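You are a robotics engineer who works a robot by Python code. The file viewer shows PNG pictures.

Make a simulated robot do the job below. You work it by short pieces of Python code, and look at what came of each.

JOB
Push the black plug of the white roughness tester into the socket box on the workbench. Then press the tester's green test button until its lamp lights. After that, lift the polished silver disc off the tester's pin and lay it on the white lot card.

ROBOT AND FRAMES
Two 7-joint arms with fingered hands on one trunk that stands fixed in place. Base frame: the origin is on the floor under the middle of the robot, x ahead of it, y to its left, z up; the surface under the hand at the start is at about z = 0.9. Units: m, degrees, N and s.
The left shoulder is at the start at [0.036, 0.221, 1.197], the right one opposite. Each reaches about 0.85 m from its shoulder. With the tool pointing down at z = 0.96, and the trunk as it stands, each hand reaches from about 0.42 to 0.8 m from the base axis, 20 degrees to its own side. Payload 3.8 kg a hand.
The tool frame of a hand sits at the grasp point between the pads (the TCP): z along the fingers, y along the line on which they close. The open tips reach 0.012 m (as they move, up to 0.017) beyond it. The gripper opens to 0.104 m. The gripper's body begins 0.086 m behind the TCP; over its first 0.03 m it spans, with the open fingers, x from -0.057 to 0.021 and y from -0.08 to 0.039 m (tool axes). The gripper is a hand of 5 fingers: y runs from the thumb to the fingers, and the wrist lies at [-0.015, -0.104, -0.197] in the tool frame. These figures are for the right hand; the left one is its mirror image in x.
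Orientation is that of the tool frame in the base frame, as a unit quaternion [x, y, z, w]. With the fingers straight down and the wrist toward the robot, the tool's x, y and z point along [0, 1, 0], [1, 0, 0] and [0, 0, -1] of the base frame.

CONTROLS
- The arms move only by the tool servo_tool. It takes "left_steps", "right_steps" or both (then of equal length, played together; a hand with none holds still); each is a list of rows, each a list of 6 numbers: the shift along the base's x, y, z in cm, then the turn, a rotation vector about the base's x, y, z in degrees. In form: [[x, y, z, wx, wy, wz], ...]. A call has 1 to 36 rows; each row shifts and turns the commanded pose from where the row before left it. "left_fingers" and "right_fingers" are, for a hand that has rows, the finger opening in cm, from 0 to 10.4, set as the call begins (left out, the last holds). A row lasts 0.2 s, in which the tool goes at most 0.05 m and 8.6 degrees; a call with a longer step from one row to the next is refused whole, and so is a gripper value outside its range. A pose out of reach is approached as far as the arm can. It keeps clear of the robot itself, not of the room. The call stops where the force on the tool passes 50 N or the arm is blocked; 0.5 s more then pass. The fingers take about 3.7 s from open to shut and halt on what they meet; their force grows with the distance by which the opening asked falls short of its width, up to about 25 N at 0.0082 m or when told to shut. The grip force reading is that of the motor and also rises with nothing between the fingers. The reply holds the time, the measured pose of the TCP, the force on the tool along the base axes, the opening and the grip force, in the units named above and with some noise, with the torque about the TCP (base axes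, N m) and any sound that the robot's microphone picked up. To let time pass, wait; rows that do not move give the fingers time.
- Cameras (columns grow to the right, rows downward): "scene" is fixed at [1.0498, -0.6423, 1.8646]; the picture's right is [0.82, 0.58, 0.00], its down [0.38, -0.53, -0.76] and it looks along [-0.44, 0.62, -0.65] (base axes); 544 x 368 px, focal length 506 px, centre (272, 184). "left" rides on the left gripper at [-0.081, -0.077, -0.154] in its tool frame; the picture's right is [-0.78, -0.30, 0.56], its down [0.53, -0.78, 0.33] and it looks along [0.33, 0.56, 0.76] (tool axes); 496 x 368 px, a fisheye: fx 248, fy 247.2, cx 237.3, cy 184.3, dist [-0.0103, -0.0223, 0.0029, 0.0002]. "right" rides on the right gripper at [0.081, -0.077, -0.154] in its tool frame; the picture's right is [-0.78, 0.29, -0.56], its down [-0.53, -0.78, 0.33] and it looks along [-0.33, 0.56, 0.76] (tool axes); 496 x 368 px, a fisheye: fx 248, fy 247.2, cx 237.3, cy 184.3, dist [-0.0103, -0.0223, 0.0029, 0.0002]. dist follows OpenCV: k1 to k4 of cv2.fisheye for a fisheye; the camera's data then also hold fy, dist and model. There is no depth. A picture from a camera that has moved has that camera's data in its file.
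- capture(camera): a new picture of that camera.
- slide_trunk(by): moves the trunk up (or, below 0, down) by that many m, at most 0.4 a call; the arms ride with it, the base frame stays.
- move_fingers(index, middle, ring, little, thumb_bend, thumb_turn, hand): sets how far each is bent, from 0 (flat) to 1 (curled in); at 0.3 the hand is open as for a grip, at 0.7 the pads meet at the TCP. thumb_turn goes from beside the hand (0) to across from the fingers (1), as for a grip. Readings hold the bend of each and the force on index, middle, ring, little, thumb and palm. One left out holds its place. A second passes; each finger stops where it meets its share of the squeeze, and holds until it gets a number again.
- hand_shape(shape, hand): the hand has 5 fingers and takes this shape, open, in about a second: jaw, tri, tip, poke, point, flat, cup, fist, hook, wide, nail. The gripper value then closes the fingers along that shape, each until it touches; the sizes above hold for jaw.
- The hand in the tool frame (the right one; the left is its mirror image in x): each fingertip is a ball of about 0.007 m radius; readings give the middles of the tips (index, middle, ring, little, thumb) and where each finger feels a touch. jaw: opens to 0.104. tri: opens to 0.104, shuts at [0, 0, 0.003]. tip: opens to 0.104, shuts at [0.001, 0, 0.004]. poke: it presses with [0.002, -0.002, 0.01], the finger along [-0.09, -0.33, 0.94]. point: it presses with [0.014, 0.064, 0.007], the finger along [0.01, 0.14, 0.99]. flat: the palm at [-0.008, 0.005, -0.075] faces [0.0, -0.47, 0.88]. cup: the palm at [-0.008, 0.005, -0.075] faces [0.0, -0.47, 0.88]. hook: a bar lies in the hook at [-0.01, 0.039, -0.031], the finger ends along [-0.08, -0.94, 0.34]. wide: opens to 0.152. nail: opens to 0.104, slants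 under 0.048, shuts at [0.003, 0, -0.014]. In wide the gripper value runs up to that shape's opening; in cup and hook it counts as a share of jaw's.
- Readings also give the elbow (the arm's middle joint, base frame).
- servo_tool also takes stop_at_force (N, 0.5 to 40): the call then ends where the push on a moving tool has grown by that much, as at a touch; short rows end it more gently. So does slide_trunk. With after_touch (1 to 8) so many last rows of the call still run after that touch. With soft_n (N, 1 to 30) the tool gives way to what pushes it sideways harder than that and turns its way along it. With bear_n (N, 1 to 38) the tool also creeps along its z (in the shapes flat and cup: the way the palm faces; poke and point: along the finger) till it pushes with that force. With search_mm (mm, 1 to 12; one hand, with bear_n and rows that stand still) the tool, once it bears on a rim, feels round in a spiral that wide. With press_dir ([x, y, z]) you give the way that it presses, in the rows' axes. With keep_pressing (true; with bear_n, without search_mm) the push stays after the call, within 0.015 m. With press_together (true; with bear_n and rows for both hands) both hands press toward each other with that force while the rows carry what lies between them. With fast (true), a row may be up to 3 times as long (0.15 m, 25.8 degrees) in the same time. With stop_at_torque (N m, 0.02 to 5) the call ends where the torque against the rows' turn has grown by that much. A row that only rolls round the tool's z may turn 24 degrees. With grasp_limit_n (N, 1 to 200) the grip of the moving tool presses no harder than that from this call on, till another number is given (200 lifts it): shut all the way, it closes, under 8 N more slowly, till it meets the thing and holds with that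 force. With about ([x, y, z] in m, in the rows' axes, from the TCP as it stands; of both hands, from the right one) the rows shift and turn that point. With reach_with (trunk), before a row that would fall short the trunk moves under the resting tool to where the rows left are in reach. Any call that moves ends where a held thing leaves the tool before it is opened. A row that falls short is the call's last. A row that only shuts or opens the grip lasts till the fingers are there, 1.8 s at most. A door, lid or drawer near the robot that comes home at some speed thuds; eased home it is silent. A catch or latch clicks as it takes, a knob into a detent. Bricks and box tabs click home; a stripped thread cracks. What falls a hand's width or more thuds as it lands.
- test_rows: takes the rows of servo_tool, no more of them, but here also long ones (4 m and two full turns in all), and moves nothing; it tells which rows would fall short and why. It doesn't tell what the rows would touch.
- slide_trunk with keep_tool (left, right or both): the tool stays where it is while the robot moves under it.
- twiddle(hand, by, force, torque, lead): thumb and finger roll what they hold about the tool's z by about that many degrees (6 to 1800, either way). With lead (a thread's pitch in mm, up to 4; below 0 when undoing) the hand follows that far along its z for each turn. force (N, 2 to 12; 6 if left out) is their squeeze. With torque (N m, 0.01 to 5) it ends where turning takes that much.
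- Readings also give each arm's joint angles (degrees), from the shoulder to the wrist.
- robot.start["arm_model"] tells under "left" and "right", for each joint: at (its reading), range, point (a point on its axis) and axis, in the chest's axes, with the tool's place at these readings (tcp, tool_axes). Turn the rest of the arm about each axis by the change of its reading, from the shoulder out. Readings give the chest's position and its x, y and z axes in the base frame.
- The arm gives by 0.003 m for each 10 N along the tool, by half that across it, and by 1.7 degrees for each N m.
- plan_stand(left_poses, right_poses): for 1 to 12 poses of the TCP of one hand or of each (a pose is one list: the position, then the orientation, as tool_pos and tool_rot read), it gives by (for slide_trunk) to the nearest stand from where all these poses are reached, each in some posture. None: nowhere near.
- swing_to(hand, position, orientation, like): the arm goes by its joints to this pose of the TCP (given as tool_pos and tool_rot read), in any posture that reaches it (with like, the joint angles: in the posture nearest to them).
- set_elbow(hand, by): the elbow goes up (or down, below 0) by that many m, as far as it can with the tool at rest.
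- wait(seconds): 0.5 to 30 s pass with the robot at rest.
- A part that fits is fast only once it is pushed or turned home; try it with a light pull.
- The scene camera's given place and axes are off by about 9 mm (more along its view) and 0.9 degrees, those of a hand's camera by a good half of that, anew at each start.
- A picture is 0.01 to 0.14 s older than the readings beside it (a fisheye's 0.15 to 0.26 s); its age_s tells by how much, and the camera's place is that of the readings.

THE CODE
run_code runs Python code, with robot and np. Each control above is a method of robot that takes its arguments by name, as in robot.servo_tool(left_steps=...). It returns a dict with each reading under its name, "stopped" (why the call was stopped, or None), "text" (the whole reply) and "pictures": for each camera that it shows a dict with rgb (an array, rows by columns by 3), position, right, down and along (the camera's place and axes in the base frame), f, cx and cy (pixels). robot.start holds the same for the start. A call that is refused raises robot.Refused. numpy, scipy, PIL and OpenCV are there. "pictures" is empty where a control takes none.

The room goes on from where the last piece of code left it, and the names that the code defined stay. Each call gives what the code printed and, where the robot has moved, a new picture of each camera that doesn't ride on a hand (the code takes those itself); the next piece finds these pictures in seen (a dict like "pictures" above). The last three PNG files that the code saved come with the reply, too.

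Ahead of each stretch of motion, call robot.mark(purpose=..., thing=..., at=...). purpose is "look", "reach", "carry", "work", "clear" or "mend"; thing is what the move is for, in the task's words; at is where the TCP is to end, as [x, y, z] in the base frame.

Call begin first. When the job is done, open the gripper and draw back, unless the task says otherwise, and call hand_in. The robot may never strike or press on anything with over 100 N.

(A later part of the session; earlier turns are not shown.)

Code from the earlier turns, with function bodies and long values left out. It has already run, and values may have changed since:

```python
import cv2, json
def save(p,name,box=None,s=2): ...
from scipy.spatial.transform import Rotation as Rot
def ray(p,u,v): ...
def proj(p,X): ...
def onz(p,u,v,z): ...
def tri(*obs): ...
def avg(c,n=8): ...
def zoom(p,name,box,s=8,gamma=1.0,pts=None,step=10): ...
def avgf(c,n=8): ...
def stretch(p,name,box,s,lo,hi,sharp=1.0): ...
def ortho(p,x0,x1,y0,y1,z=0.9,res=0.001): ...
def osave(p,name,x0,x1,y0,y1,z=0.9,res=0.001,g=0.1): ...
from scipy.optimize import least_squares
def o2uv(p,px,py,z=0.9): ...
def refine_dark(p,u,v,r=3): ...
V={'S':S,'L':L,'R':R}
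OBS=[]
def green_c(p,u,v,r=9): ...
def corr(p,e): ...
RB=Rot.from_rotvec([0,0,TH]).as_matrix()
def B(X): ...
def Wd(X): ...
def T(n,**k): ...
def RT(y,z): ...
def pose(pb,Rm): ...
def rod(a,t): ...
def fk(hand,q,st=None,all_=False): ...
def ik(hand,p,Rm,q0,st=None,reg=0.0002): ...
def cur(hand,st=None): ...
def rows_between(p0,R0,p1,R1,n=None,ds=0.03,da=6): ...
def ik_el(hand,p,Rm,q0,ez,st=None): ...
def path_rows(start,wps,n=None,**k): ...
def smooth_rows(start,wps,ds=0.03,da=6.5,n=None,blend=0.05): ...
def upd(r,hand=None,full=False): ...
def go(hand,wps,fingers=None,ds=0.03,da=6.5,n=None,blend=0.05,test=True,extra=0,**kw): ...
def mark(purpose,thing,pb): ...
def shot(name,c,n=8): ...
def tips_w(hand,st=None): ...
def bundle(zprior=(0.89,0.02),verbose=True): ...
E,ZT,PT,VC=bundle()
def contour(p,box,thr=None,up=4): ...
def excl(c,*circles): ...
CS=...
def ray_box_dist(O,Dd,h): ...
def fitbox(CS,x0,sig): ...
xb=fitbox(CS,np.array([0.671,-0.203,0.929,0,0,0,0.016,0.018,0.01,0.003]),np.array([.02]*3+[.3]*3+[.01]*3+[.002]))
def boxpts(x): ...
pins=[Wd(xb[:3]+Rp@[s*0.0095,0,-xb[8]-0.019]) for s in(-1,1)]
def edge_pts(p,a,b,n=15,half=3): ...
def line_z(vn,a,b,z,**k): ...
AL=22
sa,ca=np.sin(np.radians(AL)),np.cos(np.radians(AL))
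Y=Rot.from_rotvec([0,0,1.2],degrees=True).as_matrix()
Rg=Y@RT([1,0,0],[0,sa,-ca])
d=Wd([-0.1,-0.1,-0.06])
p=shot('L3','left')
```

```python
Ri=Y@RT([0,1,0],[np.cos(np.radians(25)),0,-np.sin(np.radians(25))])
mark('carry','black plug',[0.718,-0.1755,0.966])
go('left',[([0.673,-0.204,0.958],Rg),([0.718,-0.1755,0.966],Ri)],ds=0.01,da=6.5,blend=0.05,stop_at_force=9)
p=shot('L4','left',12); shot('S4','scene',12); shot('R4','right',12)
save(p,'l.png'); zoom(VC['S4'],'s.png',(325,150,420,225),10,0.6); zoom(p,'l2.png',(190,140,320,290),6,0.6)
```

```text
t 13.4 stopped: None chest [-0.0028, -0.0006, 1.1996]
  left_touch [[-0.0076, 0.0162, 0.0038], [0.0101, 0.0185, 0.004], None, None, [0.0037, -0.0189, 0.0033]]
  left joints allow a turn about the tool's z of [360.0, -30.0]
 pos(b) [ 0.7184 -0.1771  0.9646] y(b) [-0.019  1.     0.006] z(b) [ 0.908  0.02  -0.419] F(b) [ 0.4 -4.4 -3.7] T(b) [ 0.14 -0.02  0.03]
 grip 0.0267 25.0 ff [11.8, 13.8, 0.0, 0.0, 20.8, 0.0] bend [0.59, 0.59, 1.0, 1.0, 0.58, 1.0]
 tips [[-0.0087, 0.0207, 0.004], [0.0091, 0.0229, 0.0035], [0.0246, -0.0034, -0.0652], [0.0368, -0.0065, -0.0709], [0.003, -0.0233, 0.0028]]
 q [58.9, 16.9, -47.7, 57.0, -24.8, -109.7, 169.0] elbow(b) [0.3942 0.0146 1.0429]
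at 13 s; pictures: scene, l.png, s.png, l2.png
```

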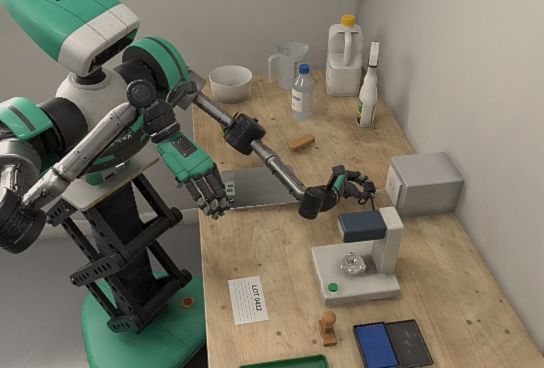

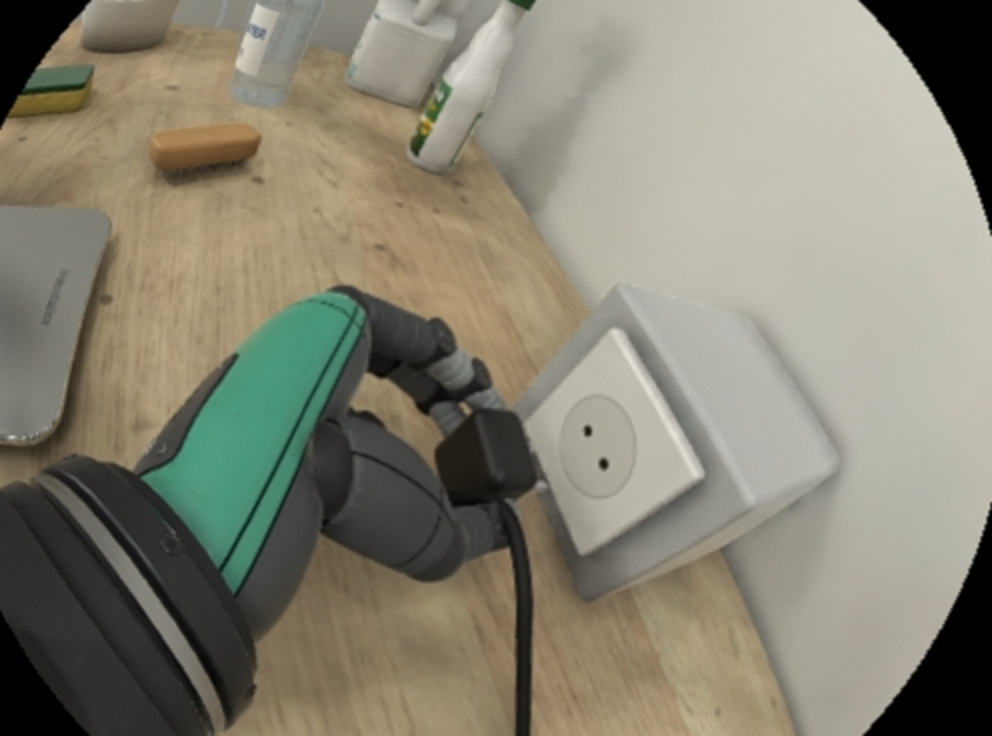

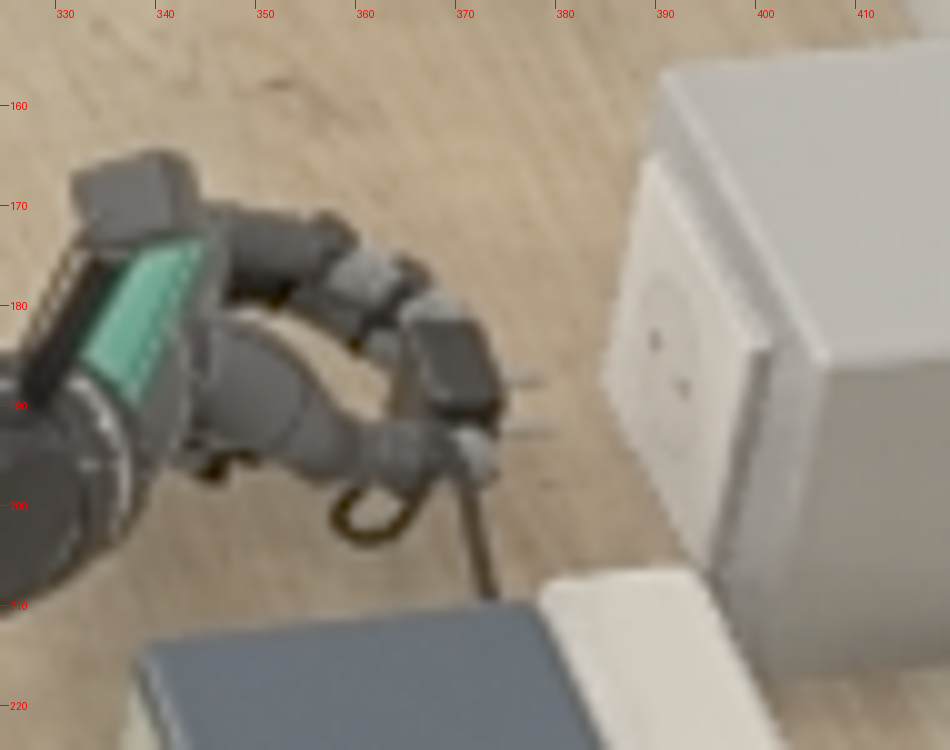

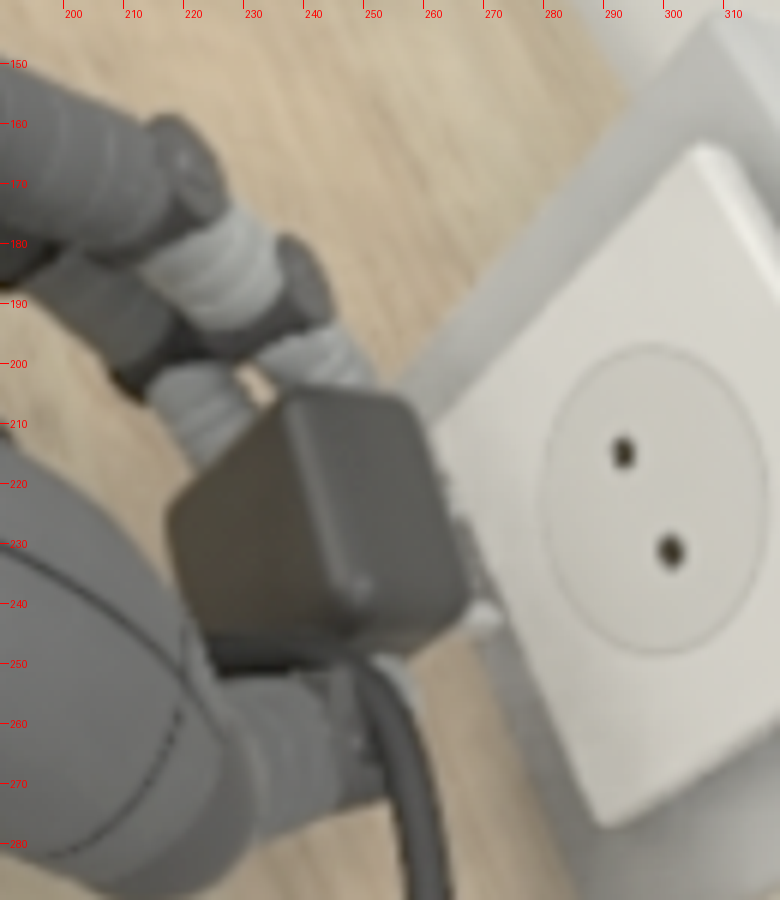

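```python
zoom(VC['R4'],'r.png',(0,5,170,145),6,0.6)
zoom(VC['S4'],'s.png',(300,170,420,310),7,0.6)
print(green_c(V['S'],332.6,286.6),green_c(V['S4'],332.6,286.6),green_c(V['R'],144,114.5),green_c(V['R4'],144,114.5))
a=V['S']['fl'];b=V['S4']['fl']; b=b*(a.mean()/b.mean()); q=dict(V['S4']); q['rgb']=np.clip(128+(b-a)*3,0,255).astype(np.uint8); zoom(q,'d.png',(300,170,420,310),6)
```

```text
[332.4882 286.4055] [332.4925 286.403 ] [144.091 114.303] [143.8945 114.1101]
at 13 s; pictures: r.png, s.png, d.png
```

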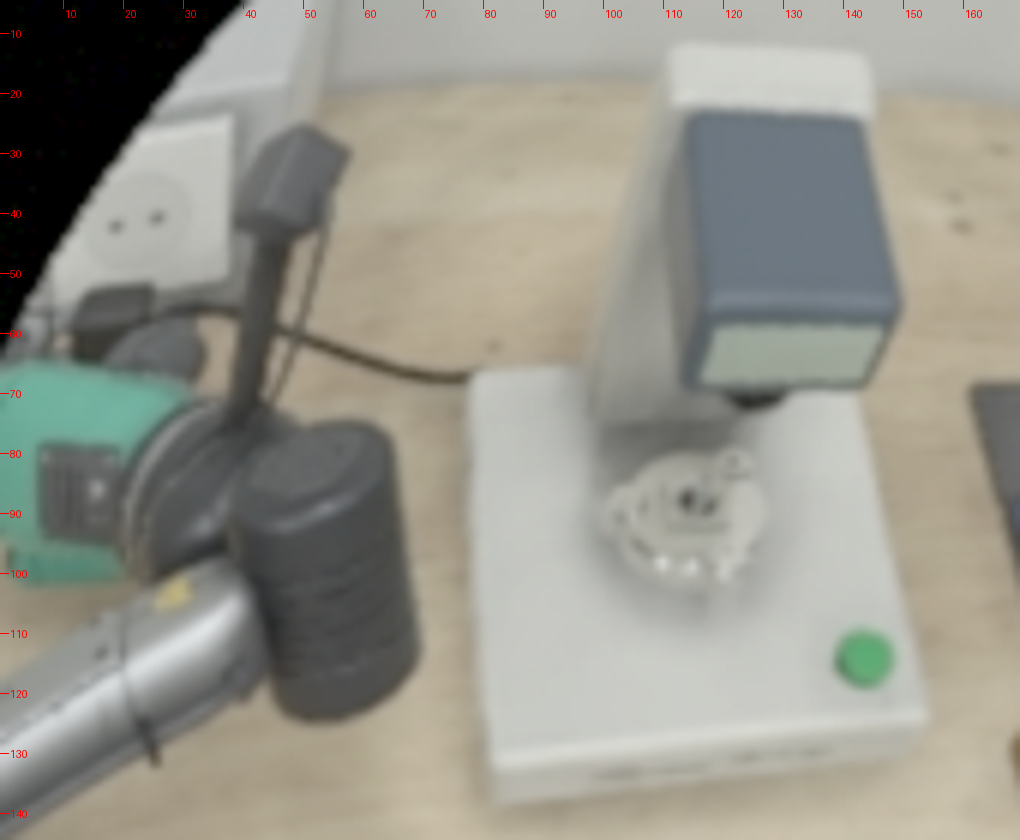

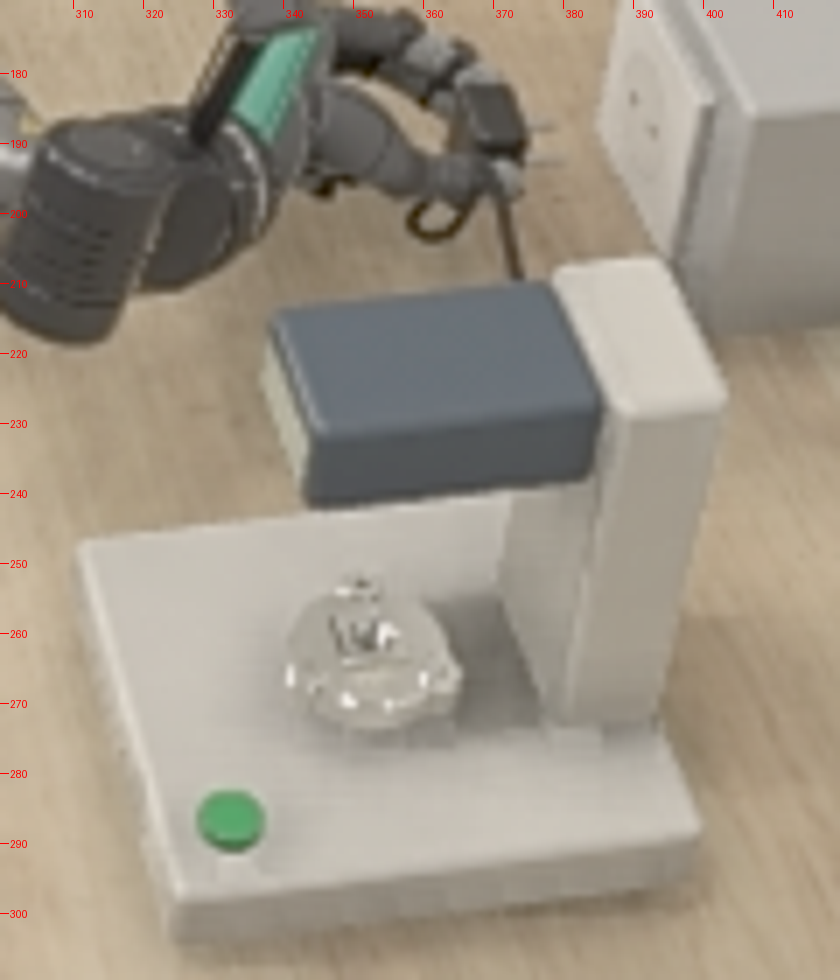

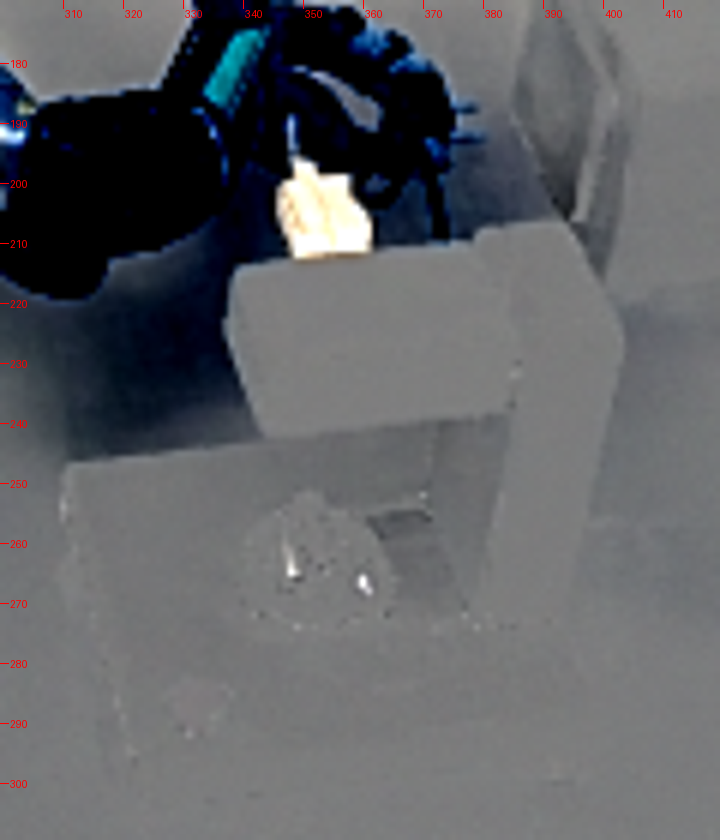

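```python
for k in ['holeL','holeR','k6','k7','k14','k15']:
    uv=proj(VC['L4'],PT[k]); print(k,uv)
for k,uv in {'holeL':(293.3,215),'holeR':(301.3,231.3),'k7':(128,89.5),'k14':(53,149.5),'k15':(189.5,123)}.items():
    OBS.append((k,'L4',*refine_dark(V['L4'],*uv),0.3 if k[0]=='h' else 0.5))
E,ZT,PT,VC=bundle()
for k in ('holeL','holeR','button'): print(k,B(PT[k]))
zoom(VC['L4'],'l.png',(208,195,283,260),13,0.55,step=5)
zoom(VC['S4'],'s.png',(355,175,388,205),28,0.55,step=5)
zoom(VC['R4'],'r.png',(4,45,34,72),28,0.55,step=5)
```

```text
holeL [291.1704 215.2272]
holeR [299.1341 232.0561]
k6 [205.3313 179.2869]
k7 [127.3998  88.0914]
k14 [ 50.4265 146.0694]
k15 [188.3972 122.8854]
z 0.8974902614582736 rms 0.2620328225250312
[[ 1.57 -8.45 10.81  0.44 -0.75 -0.69]
 [-3.95 -1.27 -6.35 -0.44  0.04  0.13]
 [-3.41  0.94 -2.91 -0.69 -0.53  0.2 ]]
k14 L1 [ 0.2538 -0.76  ]
k14 L4 [-0.9099 -2.1088]
fix L1 [0.6 0.5]; fix L1 [0.1 1.1]; fix L1 [-0.5 -1. ]; fix S1 [-0.4  0.2]; fix S1 [-0.4  0.3]; fix S1 [ 0.3 -0.2]; fix S1 [0.5 0.3]; fix S1 [-0.1 -0.2]; fix R [-0.3 -0.3]; fix R [-0.2 -0.3]; 
holeL [ 0.7826 -0.1648  0.9634]
holeR [ 0.7836 -0.1835  0.963 ]
button [ 0.5538 -0.4713  0.9388]
at 13 s; pictures: l.png, s.png, r.png
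```

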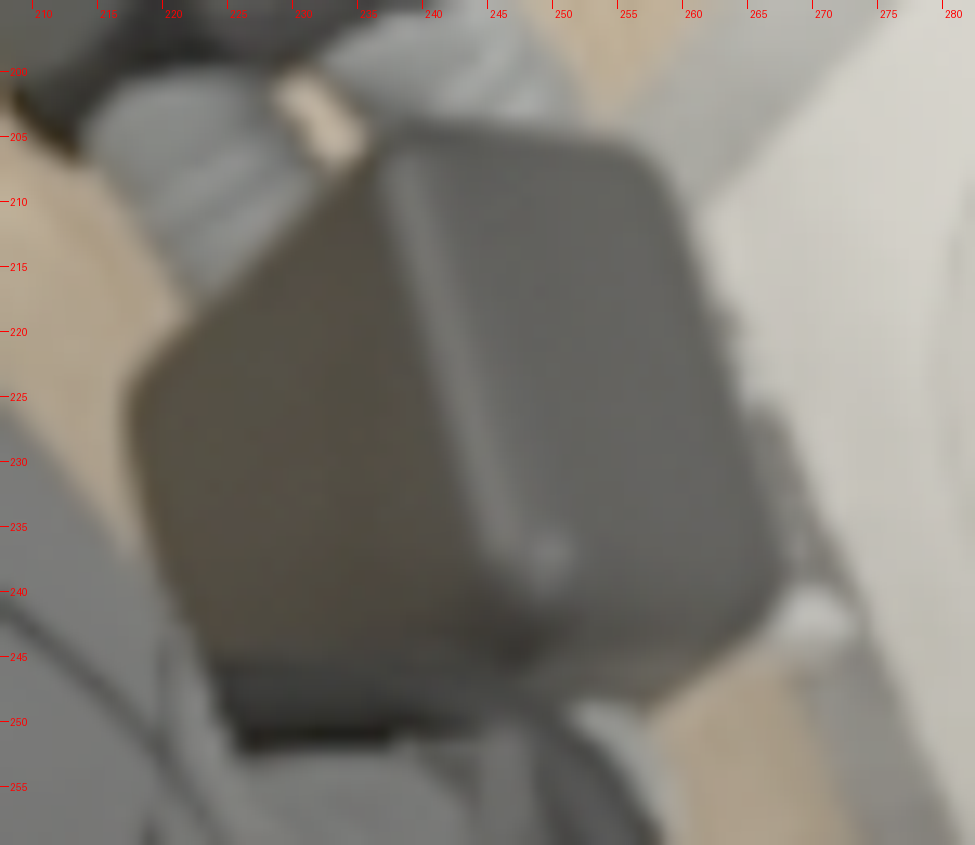

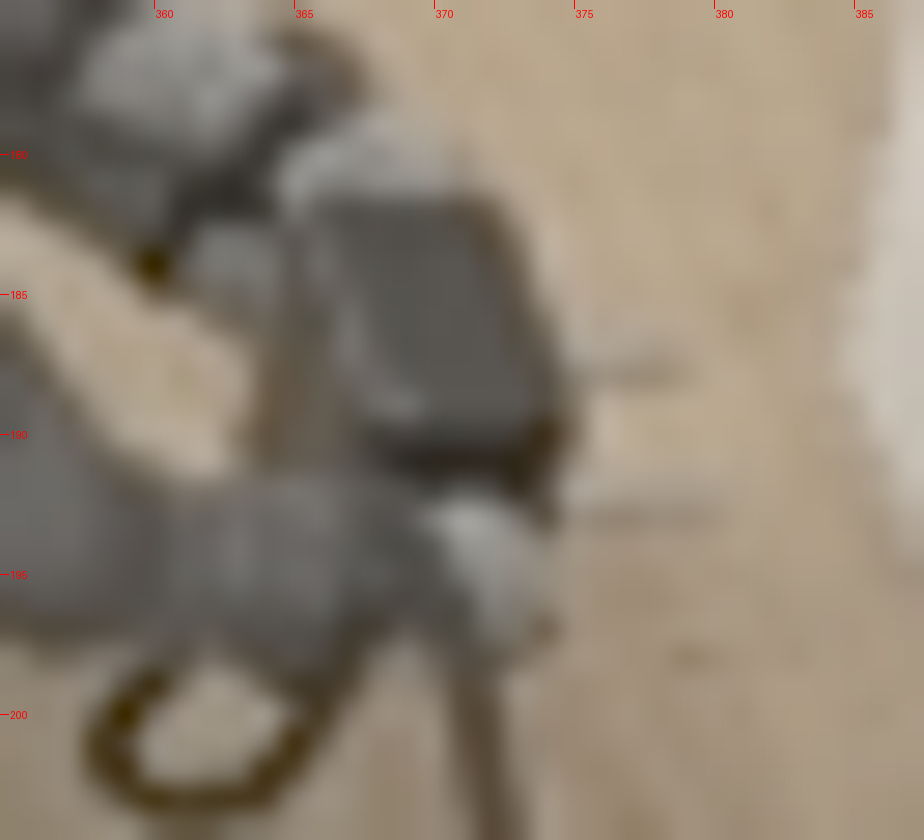

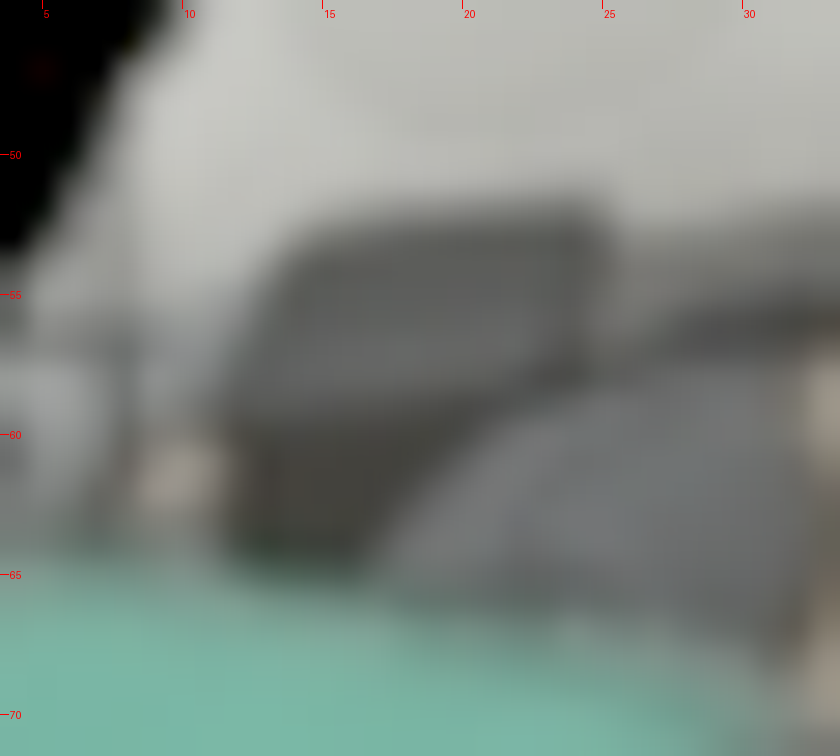

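```python
OBS=[o for o in OBS if not(o[0]=='k14' and o[1] in('S','L','L1'))]; OBS=[o for o in OBS if o[0]!='k14']
E,ZT,PT,VC=bundle()
for k in ('holeL','holeR'): print(k,B(PT[k]))
def edges(vn,segs,half=2):
    return np.concatenate([edge_pts(VC[vn],a,b,n=max(2,int(np.hypot(a[0]-b[0],a[1]-b[1])/1.2)),half=half) for a,b in segs])
CS['L2']=edges('L2',[((224,222.5),(242,202.5)),((244,201),(258,201.5)),((265,209),(268,216)),((271,222),(275,233)),((274,238),(252,255)),((250,257),(236,257.5)),((223.5,225),(224.5,231))])
CS4={'L4':edges('L4',[((218,224),(236,206)),((238,204),(256,205.5)),((258,208),(262,217)),((264,222),(268,237)),((266,243),(258,249)),((217,226),(220,240))]),
'S4':edges('S4',[((366,181.4),(371.5,181.3)),((372.5,182),(375,189)),((364,186.5),(363,191))],1.5),
'R4':edges('R4',[((15,52),(24.5,51.2)),((14,52.8),(11.5,58)),((11.5,60),(11.5,64)),((25.3,52),(25,56))],1.5)}
PIN0=[('L2',0,276.7,239),('L2',1,269,220.7),('L1',0,334.8,184)]
PIN4=[('L4',0,270.3,242.3),('L4',1,261.5,219.8),('S4',0,379.8,192.7),('S4',1,378.3,187.7)]
def prep(CS):
    rs=[(*ray(VC[v],*uv),VC[v]['f']) for v in CS for uv in CS[v]]
    return B(np.array([r[0] for r in rs])),B(np.array([r[1] for r in rs])),np.array([r[2] for r in rs])
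def pinpos(x,sh): # sh: hx,hy,hz,r,pinlen(to ball centre from body centre),offset y
    Rm=Rot.from_rotvec(x[3:6]).as_matrix(); return np.array([x[:3]+Rm@[s*0.0095,sh[5],-sh[4]] for s in(-1,1)])
def res_pose(x,sh,pre,PIN):
    O,Dd,f=pre; Rm=Rot.from_rotvec(x[3:6]).as_matrix(); wt=f/np.linalg.norm(O-x[:3],axis=1)
    r=(ray_box_dist((O-x[:3])@Rm,Dd@Rm,sh[:3]-sh[3])-sh[3])*wt/0.6
    pp=pinpos(x,sh)
    return np.r_[r,np.ravel([(proj(VC[v],Wd(pp[i]))-(u,vv))/0.4 for v,i,u,vv in PIN])]
pre0,pre4=prep(CS),prep(CS4)
Rin=np.array([[0,1,0],[0,0,-1],[-1,0,0]],float).T  # plug axes when seated (bench)
x0=np.r_[xb[:6],0.723,-0.177,0.962,Rot.from_matrix(Rin).as_rotvec(),xb[6:10],0.0285,0]
s=least_squares(lambda x:np.r_[res_pose(x[:6],x[12:],pre0,PIN0),res_pose(x[6:12],x[12:],pre4,PIN4),x[17]/0.0005],x0,loss='soft_l1',x_scale=[.001]*3+[.03]*3+[.001]*3+[.03]*3+[.001]*6,jac='3-point')
SH=s.x[12:];x4=s.x[6:12]; print('shape',SH*1000,'rms',np.sqrt((s.fun**2).mean()),s.fun[-9:])
print('table pose',s.x[:3],np.degrees(s.x[3:6]))
def report(x):
    print('ctr',x[:3],'err rot (about u,w,z)',(Rot.from_rotvec(x[3:6])*Rot.from_matrix(Y@Rin).inv()).as_rotvec(degrees=True),'pins',pinpos(x,SH))
report(x4)
zoom(VC['L4'],'l.png',(208,195,283,260),13,0.55,step=5,pts=list(CS4['L4'])+list(proj(VC['L4'],Wd(pinpos(x4,SH)))))
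```

```text
z 0.8973411594579116 rms 0.1744107036956913
[[ 0.47 -8.32 12.22  0.44 -0.7  -0.69]
 [-4.3  -1.13 -5.81 -0.46  0.11  0.15]
 [-3.5   0.86 -2.69 -0.72 -0.56  0.2 ]]
k7 L4 [-0.0453 -1.007 ]
fix L1 [0.8 0.3]; fix L1 [0.2 0.9]; fix L1 [-0.1 -1.2]; fix S1 [-0.4  0.2]; fix S1 [-0.4  0.2]; fix S1 [ 0.3 -0.2]; fix S1 [0.5 0.3]; fix S1 [-0.1 -0.3]; fix R [-0.1 -0.1]; fix R [ 0.1 -0.4]; 
holeL [ 0.7824 -0.1647  0.9633]
holeR [ 0.7835 -0.1834  0.9628]
shape [ 16.0216  17.8441  10.0888 -10.7068  28.2182  -0.15  ] rms 0.5978796439355822 [-0.591  -1.5089  4.0397  7.6366  0.4683 -0.8011 -0.9738 -0.1837 -0.3   ]
table pose [ 0.6735 -0.2021  0.9264] [-1.1463  0.3456  1.5036]
ctr [ 0.7193 -0.1788  0.958 ] err rot (about u,w,z) [ 2.5533  5.1837 -0.0902] pins [[ 0.7476 -0.1876  0.9552]
 [ 0.7473 -0.1687  0.9561]]
at 13 s; pictures: l.png
```

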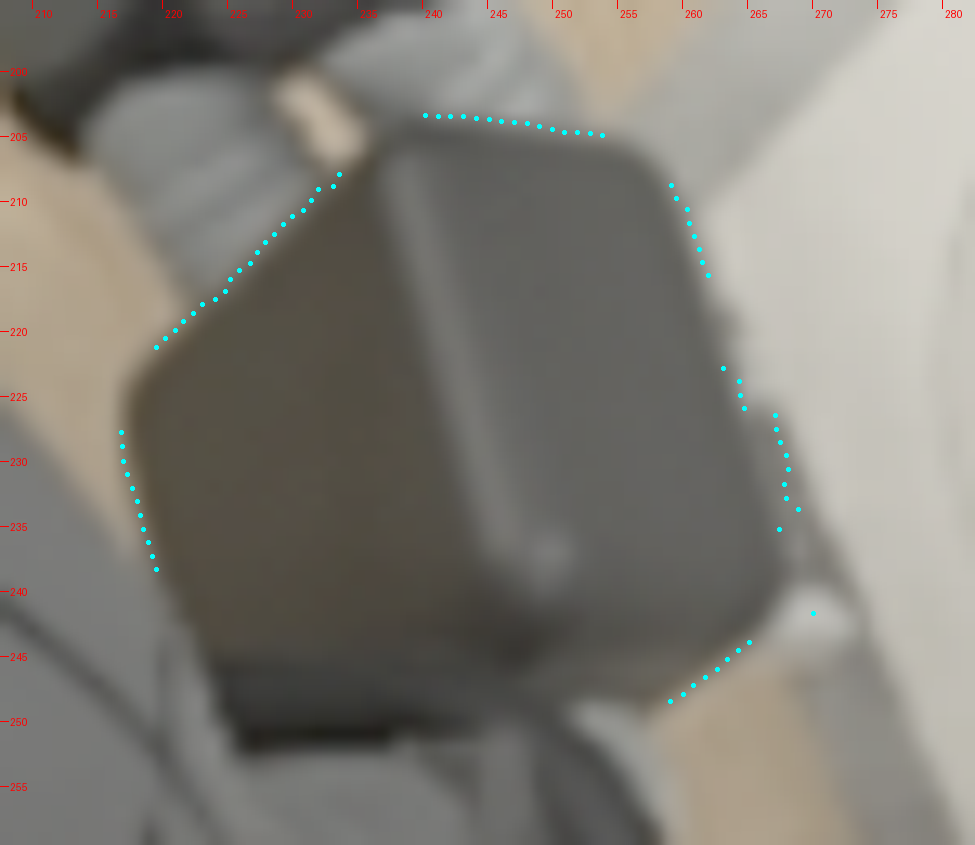

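```python
CS4['L4']=excl(CS4['L4'],(268,231,6))
PIN4=[('L4',0,270.3,242.3),('S4',0,379.8,192.7),('S4',1,378.3,187.7)]
pre4=prep(CS4)
for r0 in (0.0025,0.004):
    x0[15]=r0
    s=least_squares(lambda x:np.r_[res_pose(x[:6],x[12:],pre0,PIN0),res_pose(x[6:12],x[12:],pre4,PIN4),x[17]/0.0005],x0,loss='soft_l1',x_scale=[.001]*3+[.03]*3+[.001]*3+[.03]*3+[.001]*6,jac='3-point',bounds=([-9]*15+[r0-1e-4,-9,-9],[9]*15+[r0+1e-4,9,9]))
    SH=s.x[12:];x4=s.x[6:12]; print('shape',SH*1000,'rms',np.sqrt((s.fun**2).mean()),s.fun[-7:])
    print('table pose',s.x[:3],np.degrees(s.x[3:6])); report(x4)
print(B(tips_w('left')))
T('pinR',L4=(270.3,242.3),S4=(379.8,192.7));T('pinL',L4=(263,222.7),S4=(378.3,187.7))
```

```text
shape [16.6446 18.5285 10.8043  2.4    28.4272 -0.1391] rms 0.5891910460535126 [ 0.166   0.0536  0.5041 -0.5322 -0.4969  0.0612 -0.2782]
table pose [ 0.6736 -0.2019  0.9262] [-0.9991  0.3048  1.6105]
ctr [ 0.7191 -0.1788  0.958 ] err rot (about u,w,z) [ 2.5102  4.5191 -1.6468] pins [[ 0.7474 -0.1884  0.9555]
 [ 0.7475 -0.1694  0.9564]]
shape [17.0362 18.9565 11.246   3.9    28.4792 -0.1558] rms 0.593447527893541 [ 0.2262  0.0346  0.5491 -0.527  -0.4299  0.0673 -0.3116]
table pose [ 0.6737 -0.2018  0.9261] [-0.9326  0.3202  1.601 ]
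ctr [ 0.7191 -0.1787  0.958 ] err rot (about u,w,z) [ 2.5018  4.5635 -1.7236] pins [[ 0.7474 -0.1884  0.9555]
 [ 0.7476 -0.1694  0.9563]]
[[ 0.7252 -0.1563  0.971 ]
 [ 0.7173 -0.1542  0.955 ]
 [ 0.6489 -0.1819  0.9695]
 [ 0.6387 -0.1851  0.9608]
 [ 0.7201 -0.2004  0.9606]]
pinR [0.6717 0.3773 0.9554] bench [ 0.747  -0.1887  0.9554] [0.4 0.4]
pinL [0.6585 0.3941 0.9544] bench [ 0.7489 -0.1674  0.9544] [0.1 0.1]
at 13 s; pictures: none, as the robot has not moved
```

```python
HOLE=(B(PT['holeL'])+B(PT['holeR']))/2; NB=Y@np.array([1.,0,0])
def target_for(pinmid,errdeg,gap):
    p,Rm=cur('left'); C=Rot.from_rotvec(-np.array(errdeg,float),degrees=True).as_matrix()
    tgt=HOLE-NB*gap
    return tgt+C@(B(p)-pinmid), RB@C@RB.T@Rm
pt,Rt=target_for(pinpos(x4,SH).mean(0),[3.3,4.3,-1.3],0.007)
print(pt,B(Rt.T))
mark('carry','black plug',pt)
print(robot.test_rows(left_steps=path_rows(cur('left'),[(Wd(pt),Rt),(Wd(pt+NB*0.035),Rt)],6))['text'][:350])
```

```text
[ 0.7462 -0.1727  0.9694] [[-0.3486 -0.0642 -0.9351]
 [-0.0399  0.9978 -0.0536]
 [ 0.9364  0.0186 -0.3504]]
every row is in reach
left fingertips at the last pose, as now bent (base frame): [[0.674, 0.434, 0.976], [0.669, 0.429, 0.959], [0.639, 0.361, 0.97], [0.633, 0.353, 0.961], [0.701, 0.398, 0.968]]
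at 13 s; pictures: scene
```

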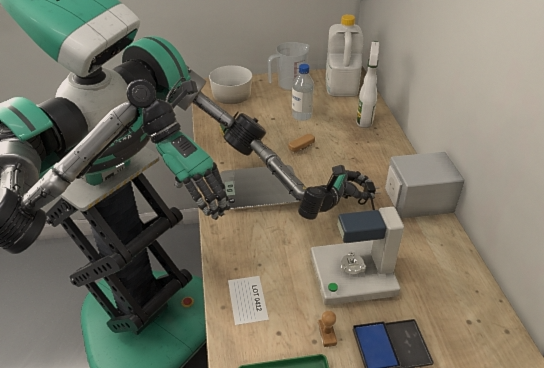

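```python
go('left',[(pt,Rt)],ds=0.005,stop_at_force=5,extra=2)
p=shot('L5','left',12); shot('S5','scene',12); shot('R5','right',12)
zoom(VC['S5'],'s.png',(335,160,410,220),13,0.6,step=5); zoom(p,'l.png',(205,185,300,275),11,0.55,step=5);zoom(VC['R5'],'r.png',(0,20,90,90),11,0.55,step=5)
print(green_c(V['S5'],332.6,286.6))
```

```text
t 15.5 stopped: None chest [-0.0025, -0.001, 1.1998]
  left_mean force [3.76, -5.96, -5.05]
  left_touch [[-0.0079, 0.0164, 0.0042], [0.0101, 0.0184, 0.0037], None, None, [0.0051, -0.0194, 0.0016]]
  right_mean force [-0.03, 0.17, -0.08]
  left joints allow a turn about the tool's z of [360.0, -10.0]
 pos(b) [ 0.7451 -0.1752  0.9675] y(b) [-0.035  0.998 -0.048] z(b) [ 0.935  0.015 -0.356] F(b) [-0.1 -6.4 -5.4] T(b) [ 0.24 -0.06  0.01]
 grip 0.0271 24.9 ff [10.8, 13.8, 0.0, 0.0, 18.7, 0.0] bend [0.6, 0.59, 1.0, 1.0, 0.58, 1.0]
 tips [[-0.0078, 0.0198, 0.0037], [0.0091, 0.0229, 0.0035], [0.0246, -0.0034, -0.0652], [0.0368, -0.0065, -0.0709], [0.0045, -0.024, 0.0022]]
 q [57.7, 11.5, -35.1, 49.4, -38.1, -101.4, 170.2] elbow(b) [ 0.3851 -0.0034  1.0403]
[332.4932 286.4041]
at 16 s; pictures: scene, s.png, l.png, r.png
```

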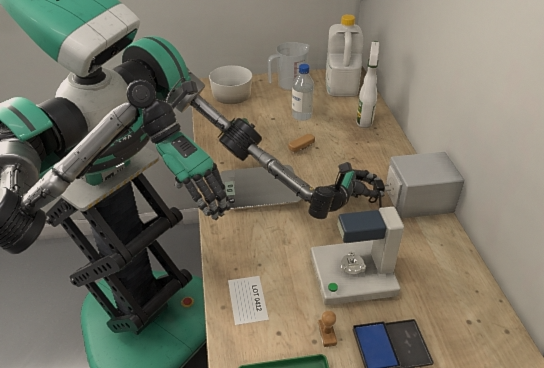

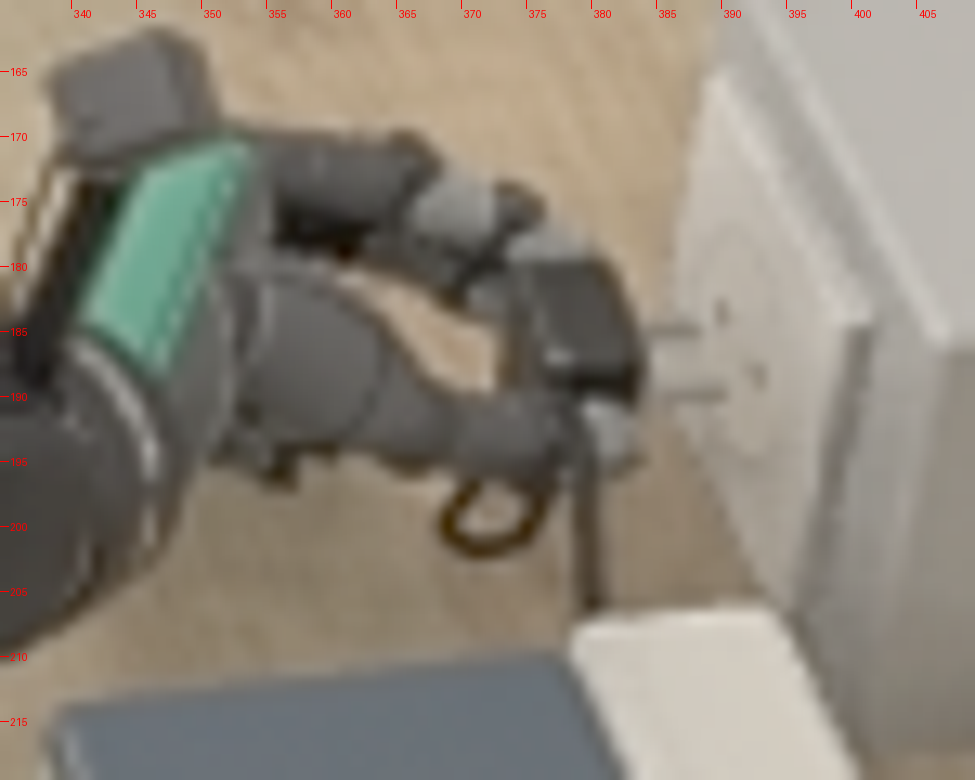

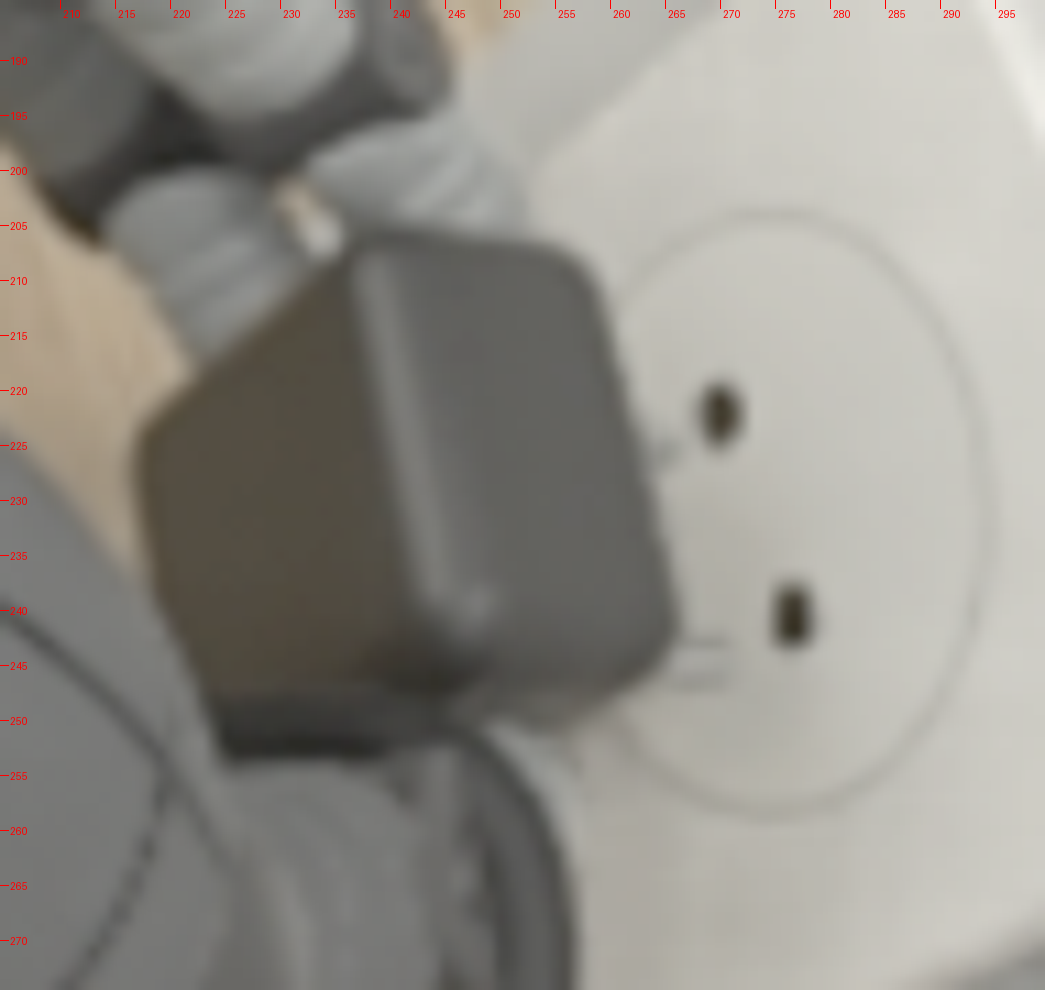

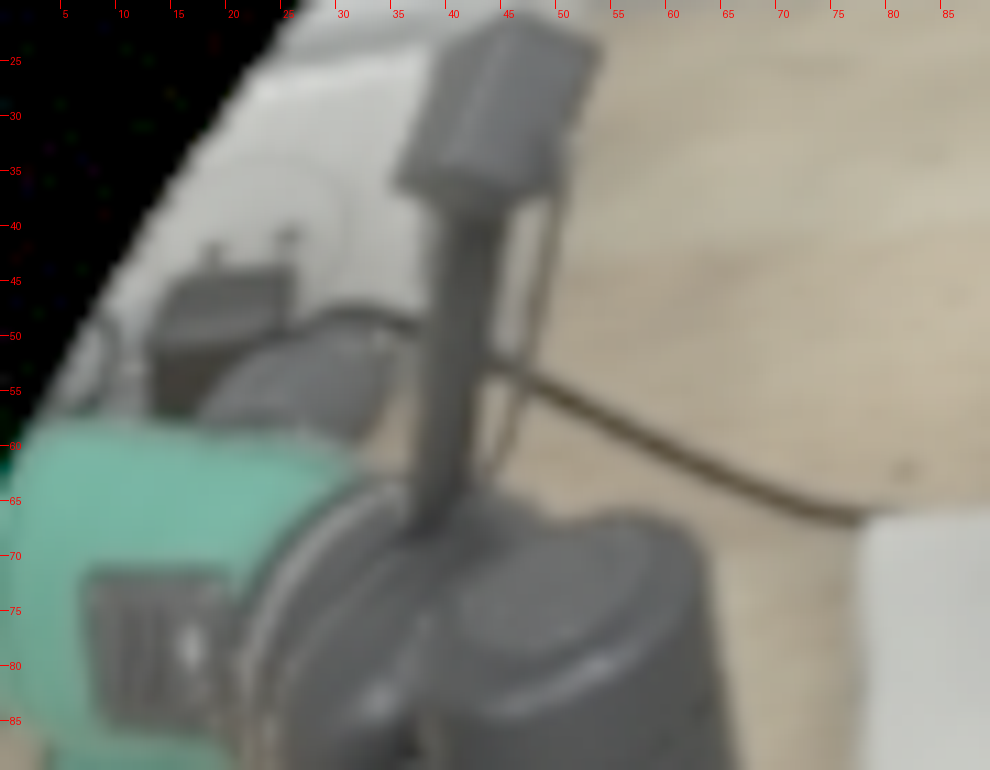

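```python
for k,uv in {'holeL':(269.8,222),'holeR':(276.5,240.5)}.items():
    print(proj(VC['L5'],PT[k])); OBS.append((k,'L5',*refine_dark(V['L5'],*uv),0.2))
E,ZT,PT,VC=bundle(verbose=False)
HOLE=(B(PT['holeL'])+B(PT['holeR']))/2; print(B(PT['holeL']),B(PT['holeR']),HOLE,proj(VC['L5'],PT['holeL']),proj(VC['S5'],PT['holeL']),refine_dark(V['S5'],390,183.5))
CS5={'L5':edges('L5',[((217.5,223.5),(235,207.5)),((238,205.3),(255,206.5)),((259,210),(262,222)),((263.7,229),(266.5,241)),((264,246),(256,251)),((216.5,226),(219,239))]),
'S5':edges('S5',[((375,179.3),(380.5,179.1)),((382,180),(384.3,187)),((372.5,184),(372,189))],1.5),
'R5':edges('R5',[((17,44),(26,43)),((15.5,45),(13,50)),((13,52),(13,57)),((26.7,44),(26,49))],1.5)}
PIN5=[('L5',0,269.3,244.8),('L5',1,264,225.5),('S5',0,389.7,189.8),('S5',1,387.8,185)]
pre5=prep(CS5)
s=least_squares(lambda x:res_pose(x,SH,pre5,PIN5),x4+[0.027,0.002,0.003,0,0,0],loss='soft_l1',x_scale=[.001]*3+[.03]*3,jac='3-point')
x5=s.x; report(x5); print(s.fun[-8:],np.sqrt((s.fun**2).mean()))
print('pinmid-hole',pinpos(x5,SH).mean(0)-HOLE)
T('pinR',L5=(269.3,244.8),S5=(389.7,189.8));T('pinL',L5=(264,225.5),S5=(387.8,185))
print(B(tips_w('left')))
```

```text
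[267.9047 220.7423]
[274.6319 239.3028]
[ 0.7827 -0.1651  0.9637] [ 0.7836 -0.1839  0.9631] [ 0.7832 -0.1745  0.9634] [269.9954 222.0221] [390.3065 183.6381] [390.2393 183.7666]
ctr [ 0.7464 -0.1765  0.9615] err rot (about u,w,z) [ 2.6932 -0.9891 -3.8302] pins [[ 0.7744 -0.1873  0.9617]
 [ 0.7753 -0.1684  0.9626]]
[-0.1037  0.5232  0.7654 -0.2527  0.0847 -0.2937  0.4475 -0.2043] 0.41296189450755993
pinmid-hole [-0.0083 -0.0033 -0.0013]
pinR [0.6907 0.3974 0.9614] bench [ 0.7746 -0.1872  0.9614] [0.2 0.2]
pinL [0.678  0.411  0.9626] bench [ 0.7747 -0.1686  0.9626] [0.1 0.1]
[[ 0.7506 -0.155   0.9725]
 [ 0.7444 -0.1528  0.9567]
 [ 0.6756 -0.181   0.9679]
 [ 0.666  -0.1849  0.9587]
 [ 0.7464 -0.1994  0.9637]]
at 16 s; pictures: none, as the robot has not moved
```

```python
pt,Rt=target_for(pinpos(x5,SH).mean(0),[2.2,-0.7,-2.8],0.0035); pt=pt+[0,0.0012,0.0006]
mark('carry','black plug',pt)
go('left',[(pt,Rt)],ds=0.004,stop_at_force=6,extra=2)
p=shot('L6','left',12); shot('S6','scene',12); shot('R6','right',12)
zoom(VC['S6'],'s.png',(360,170,405,210),22,0.6,step=5); zoom(p,'l.png',(205,185,300,275),11,0.55,step=5);zoom(VC['R6'],'r.png',(0,25,45,70),20,0.55,step=5)
print(pt,green_c(V['S6'],332.6,286.6))
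```

```text
t 16.9 stopped: None chest [-0.0017, -0.0008, 1.1999]
  left_mean force [5.67, -7.98, -6.03]
  left_touch [[-0.0078, 0.0152, 0.0047], [0.0106, 0.0179, 0.0043], None, None, [0.0073, -0.0193, 0.002]]
  right_mean force [0.01, 0.95, -0.08]
  left joints allow a turn about the tool's z of [360.0, 0.0]
 pos(b) [ 0.7505 -0.1733  0.9698] y(b) [-0.089  0.992 -0.089] z(b) [ 0.93   0.051 -0.364] F(b) [-1.7 -9.4 -5.9] T(b) [ 0.29 -0.04 -0.02]
 grip 0.0272 25.0 ff [10.0, 13.5, 0.0, 0.0, 17.0, 0.0] bend [0.61, 0.59, 1.0, 1.0, 0.58, 1.0]
 tips [[-0.0084, 0.0187, 0.0037], [0.0091, 0.0229, 0.0035], [0.0246, -0.0034, -0.0652], [0.0368, -0.0065, -0.0709], [0.0082, -0.0241, 0.0023]]
 q [60.4, 9.8, -33.5, 44.4, -37.6, -101.4, 172.8] elbow(b) [ 0.3854 -0.0159  1.0505]
[ 0.7499 -0.172   0.9696] [332.5033 286.4063]
at 17 s; pictures: scene, s.png, l.png, r.png
```

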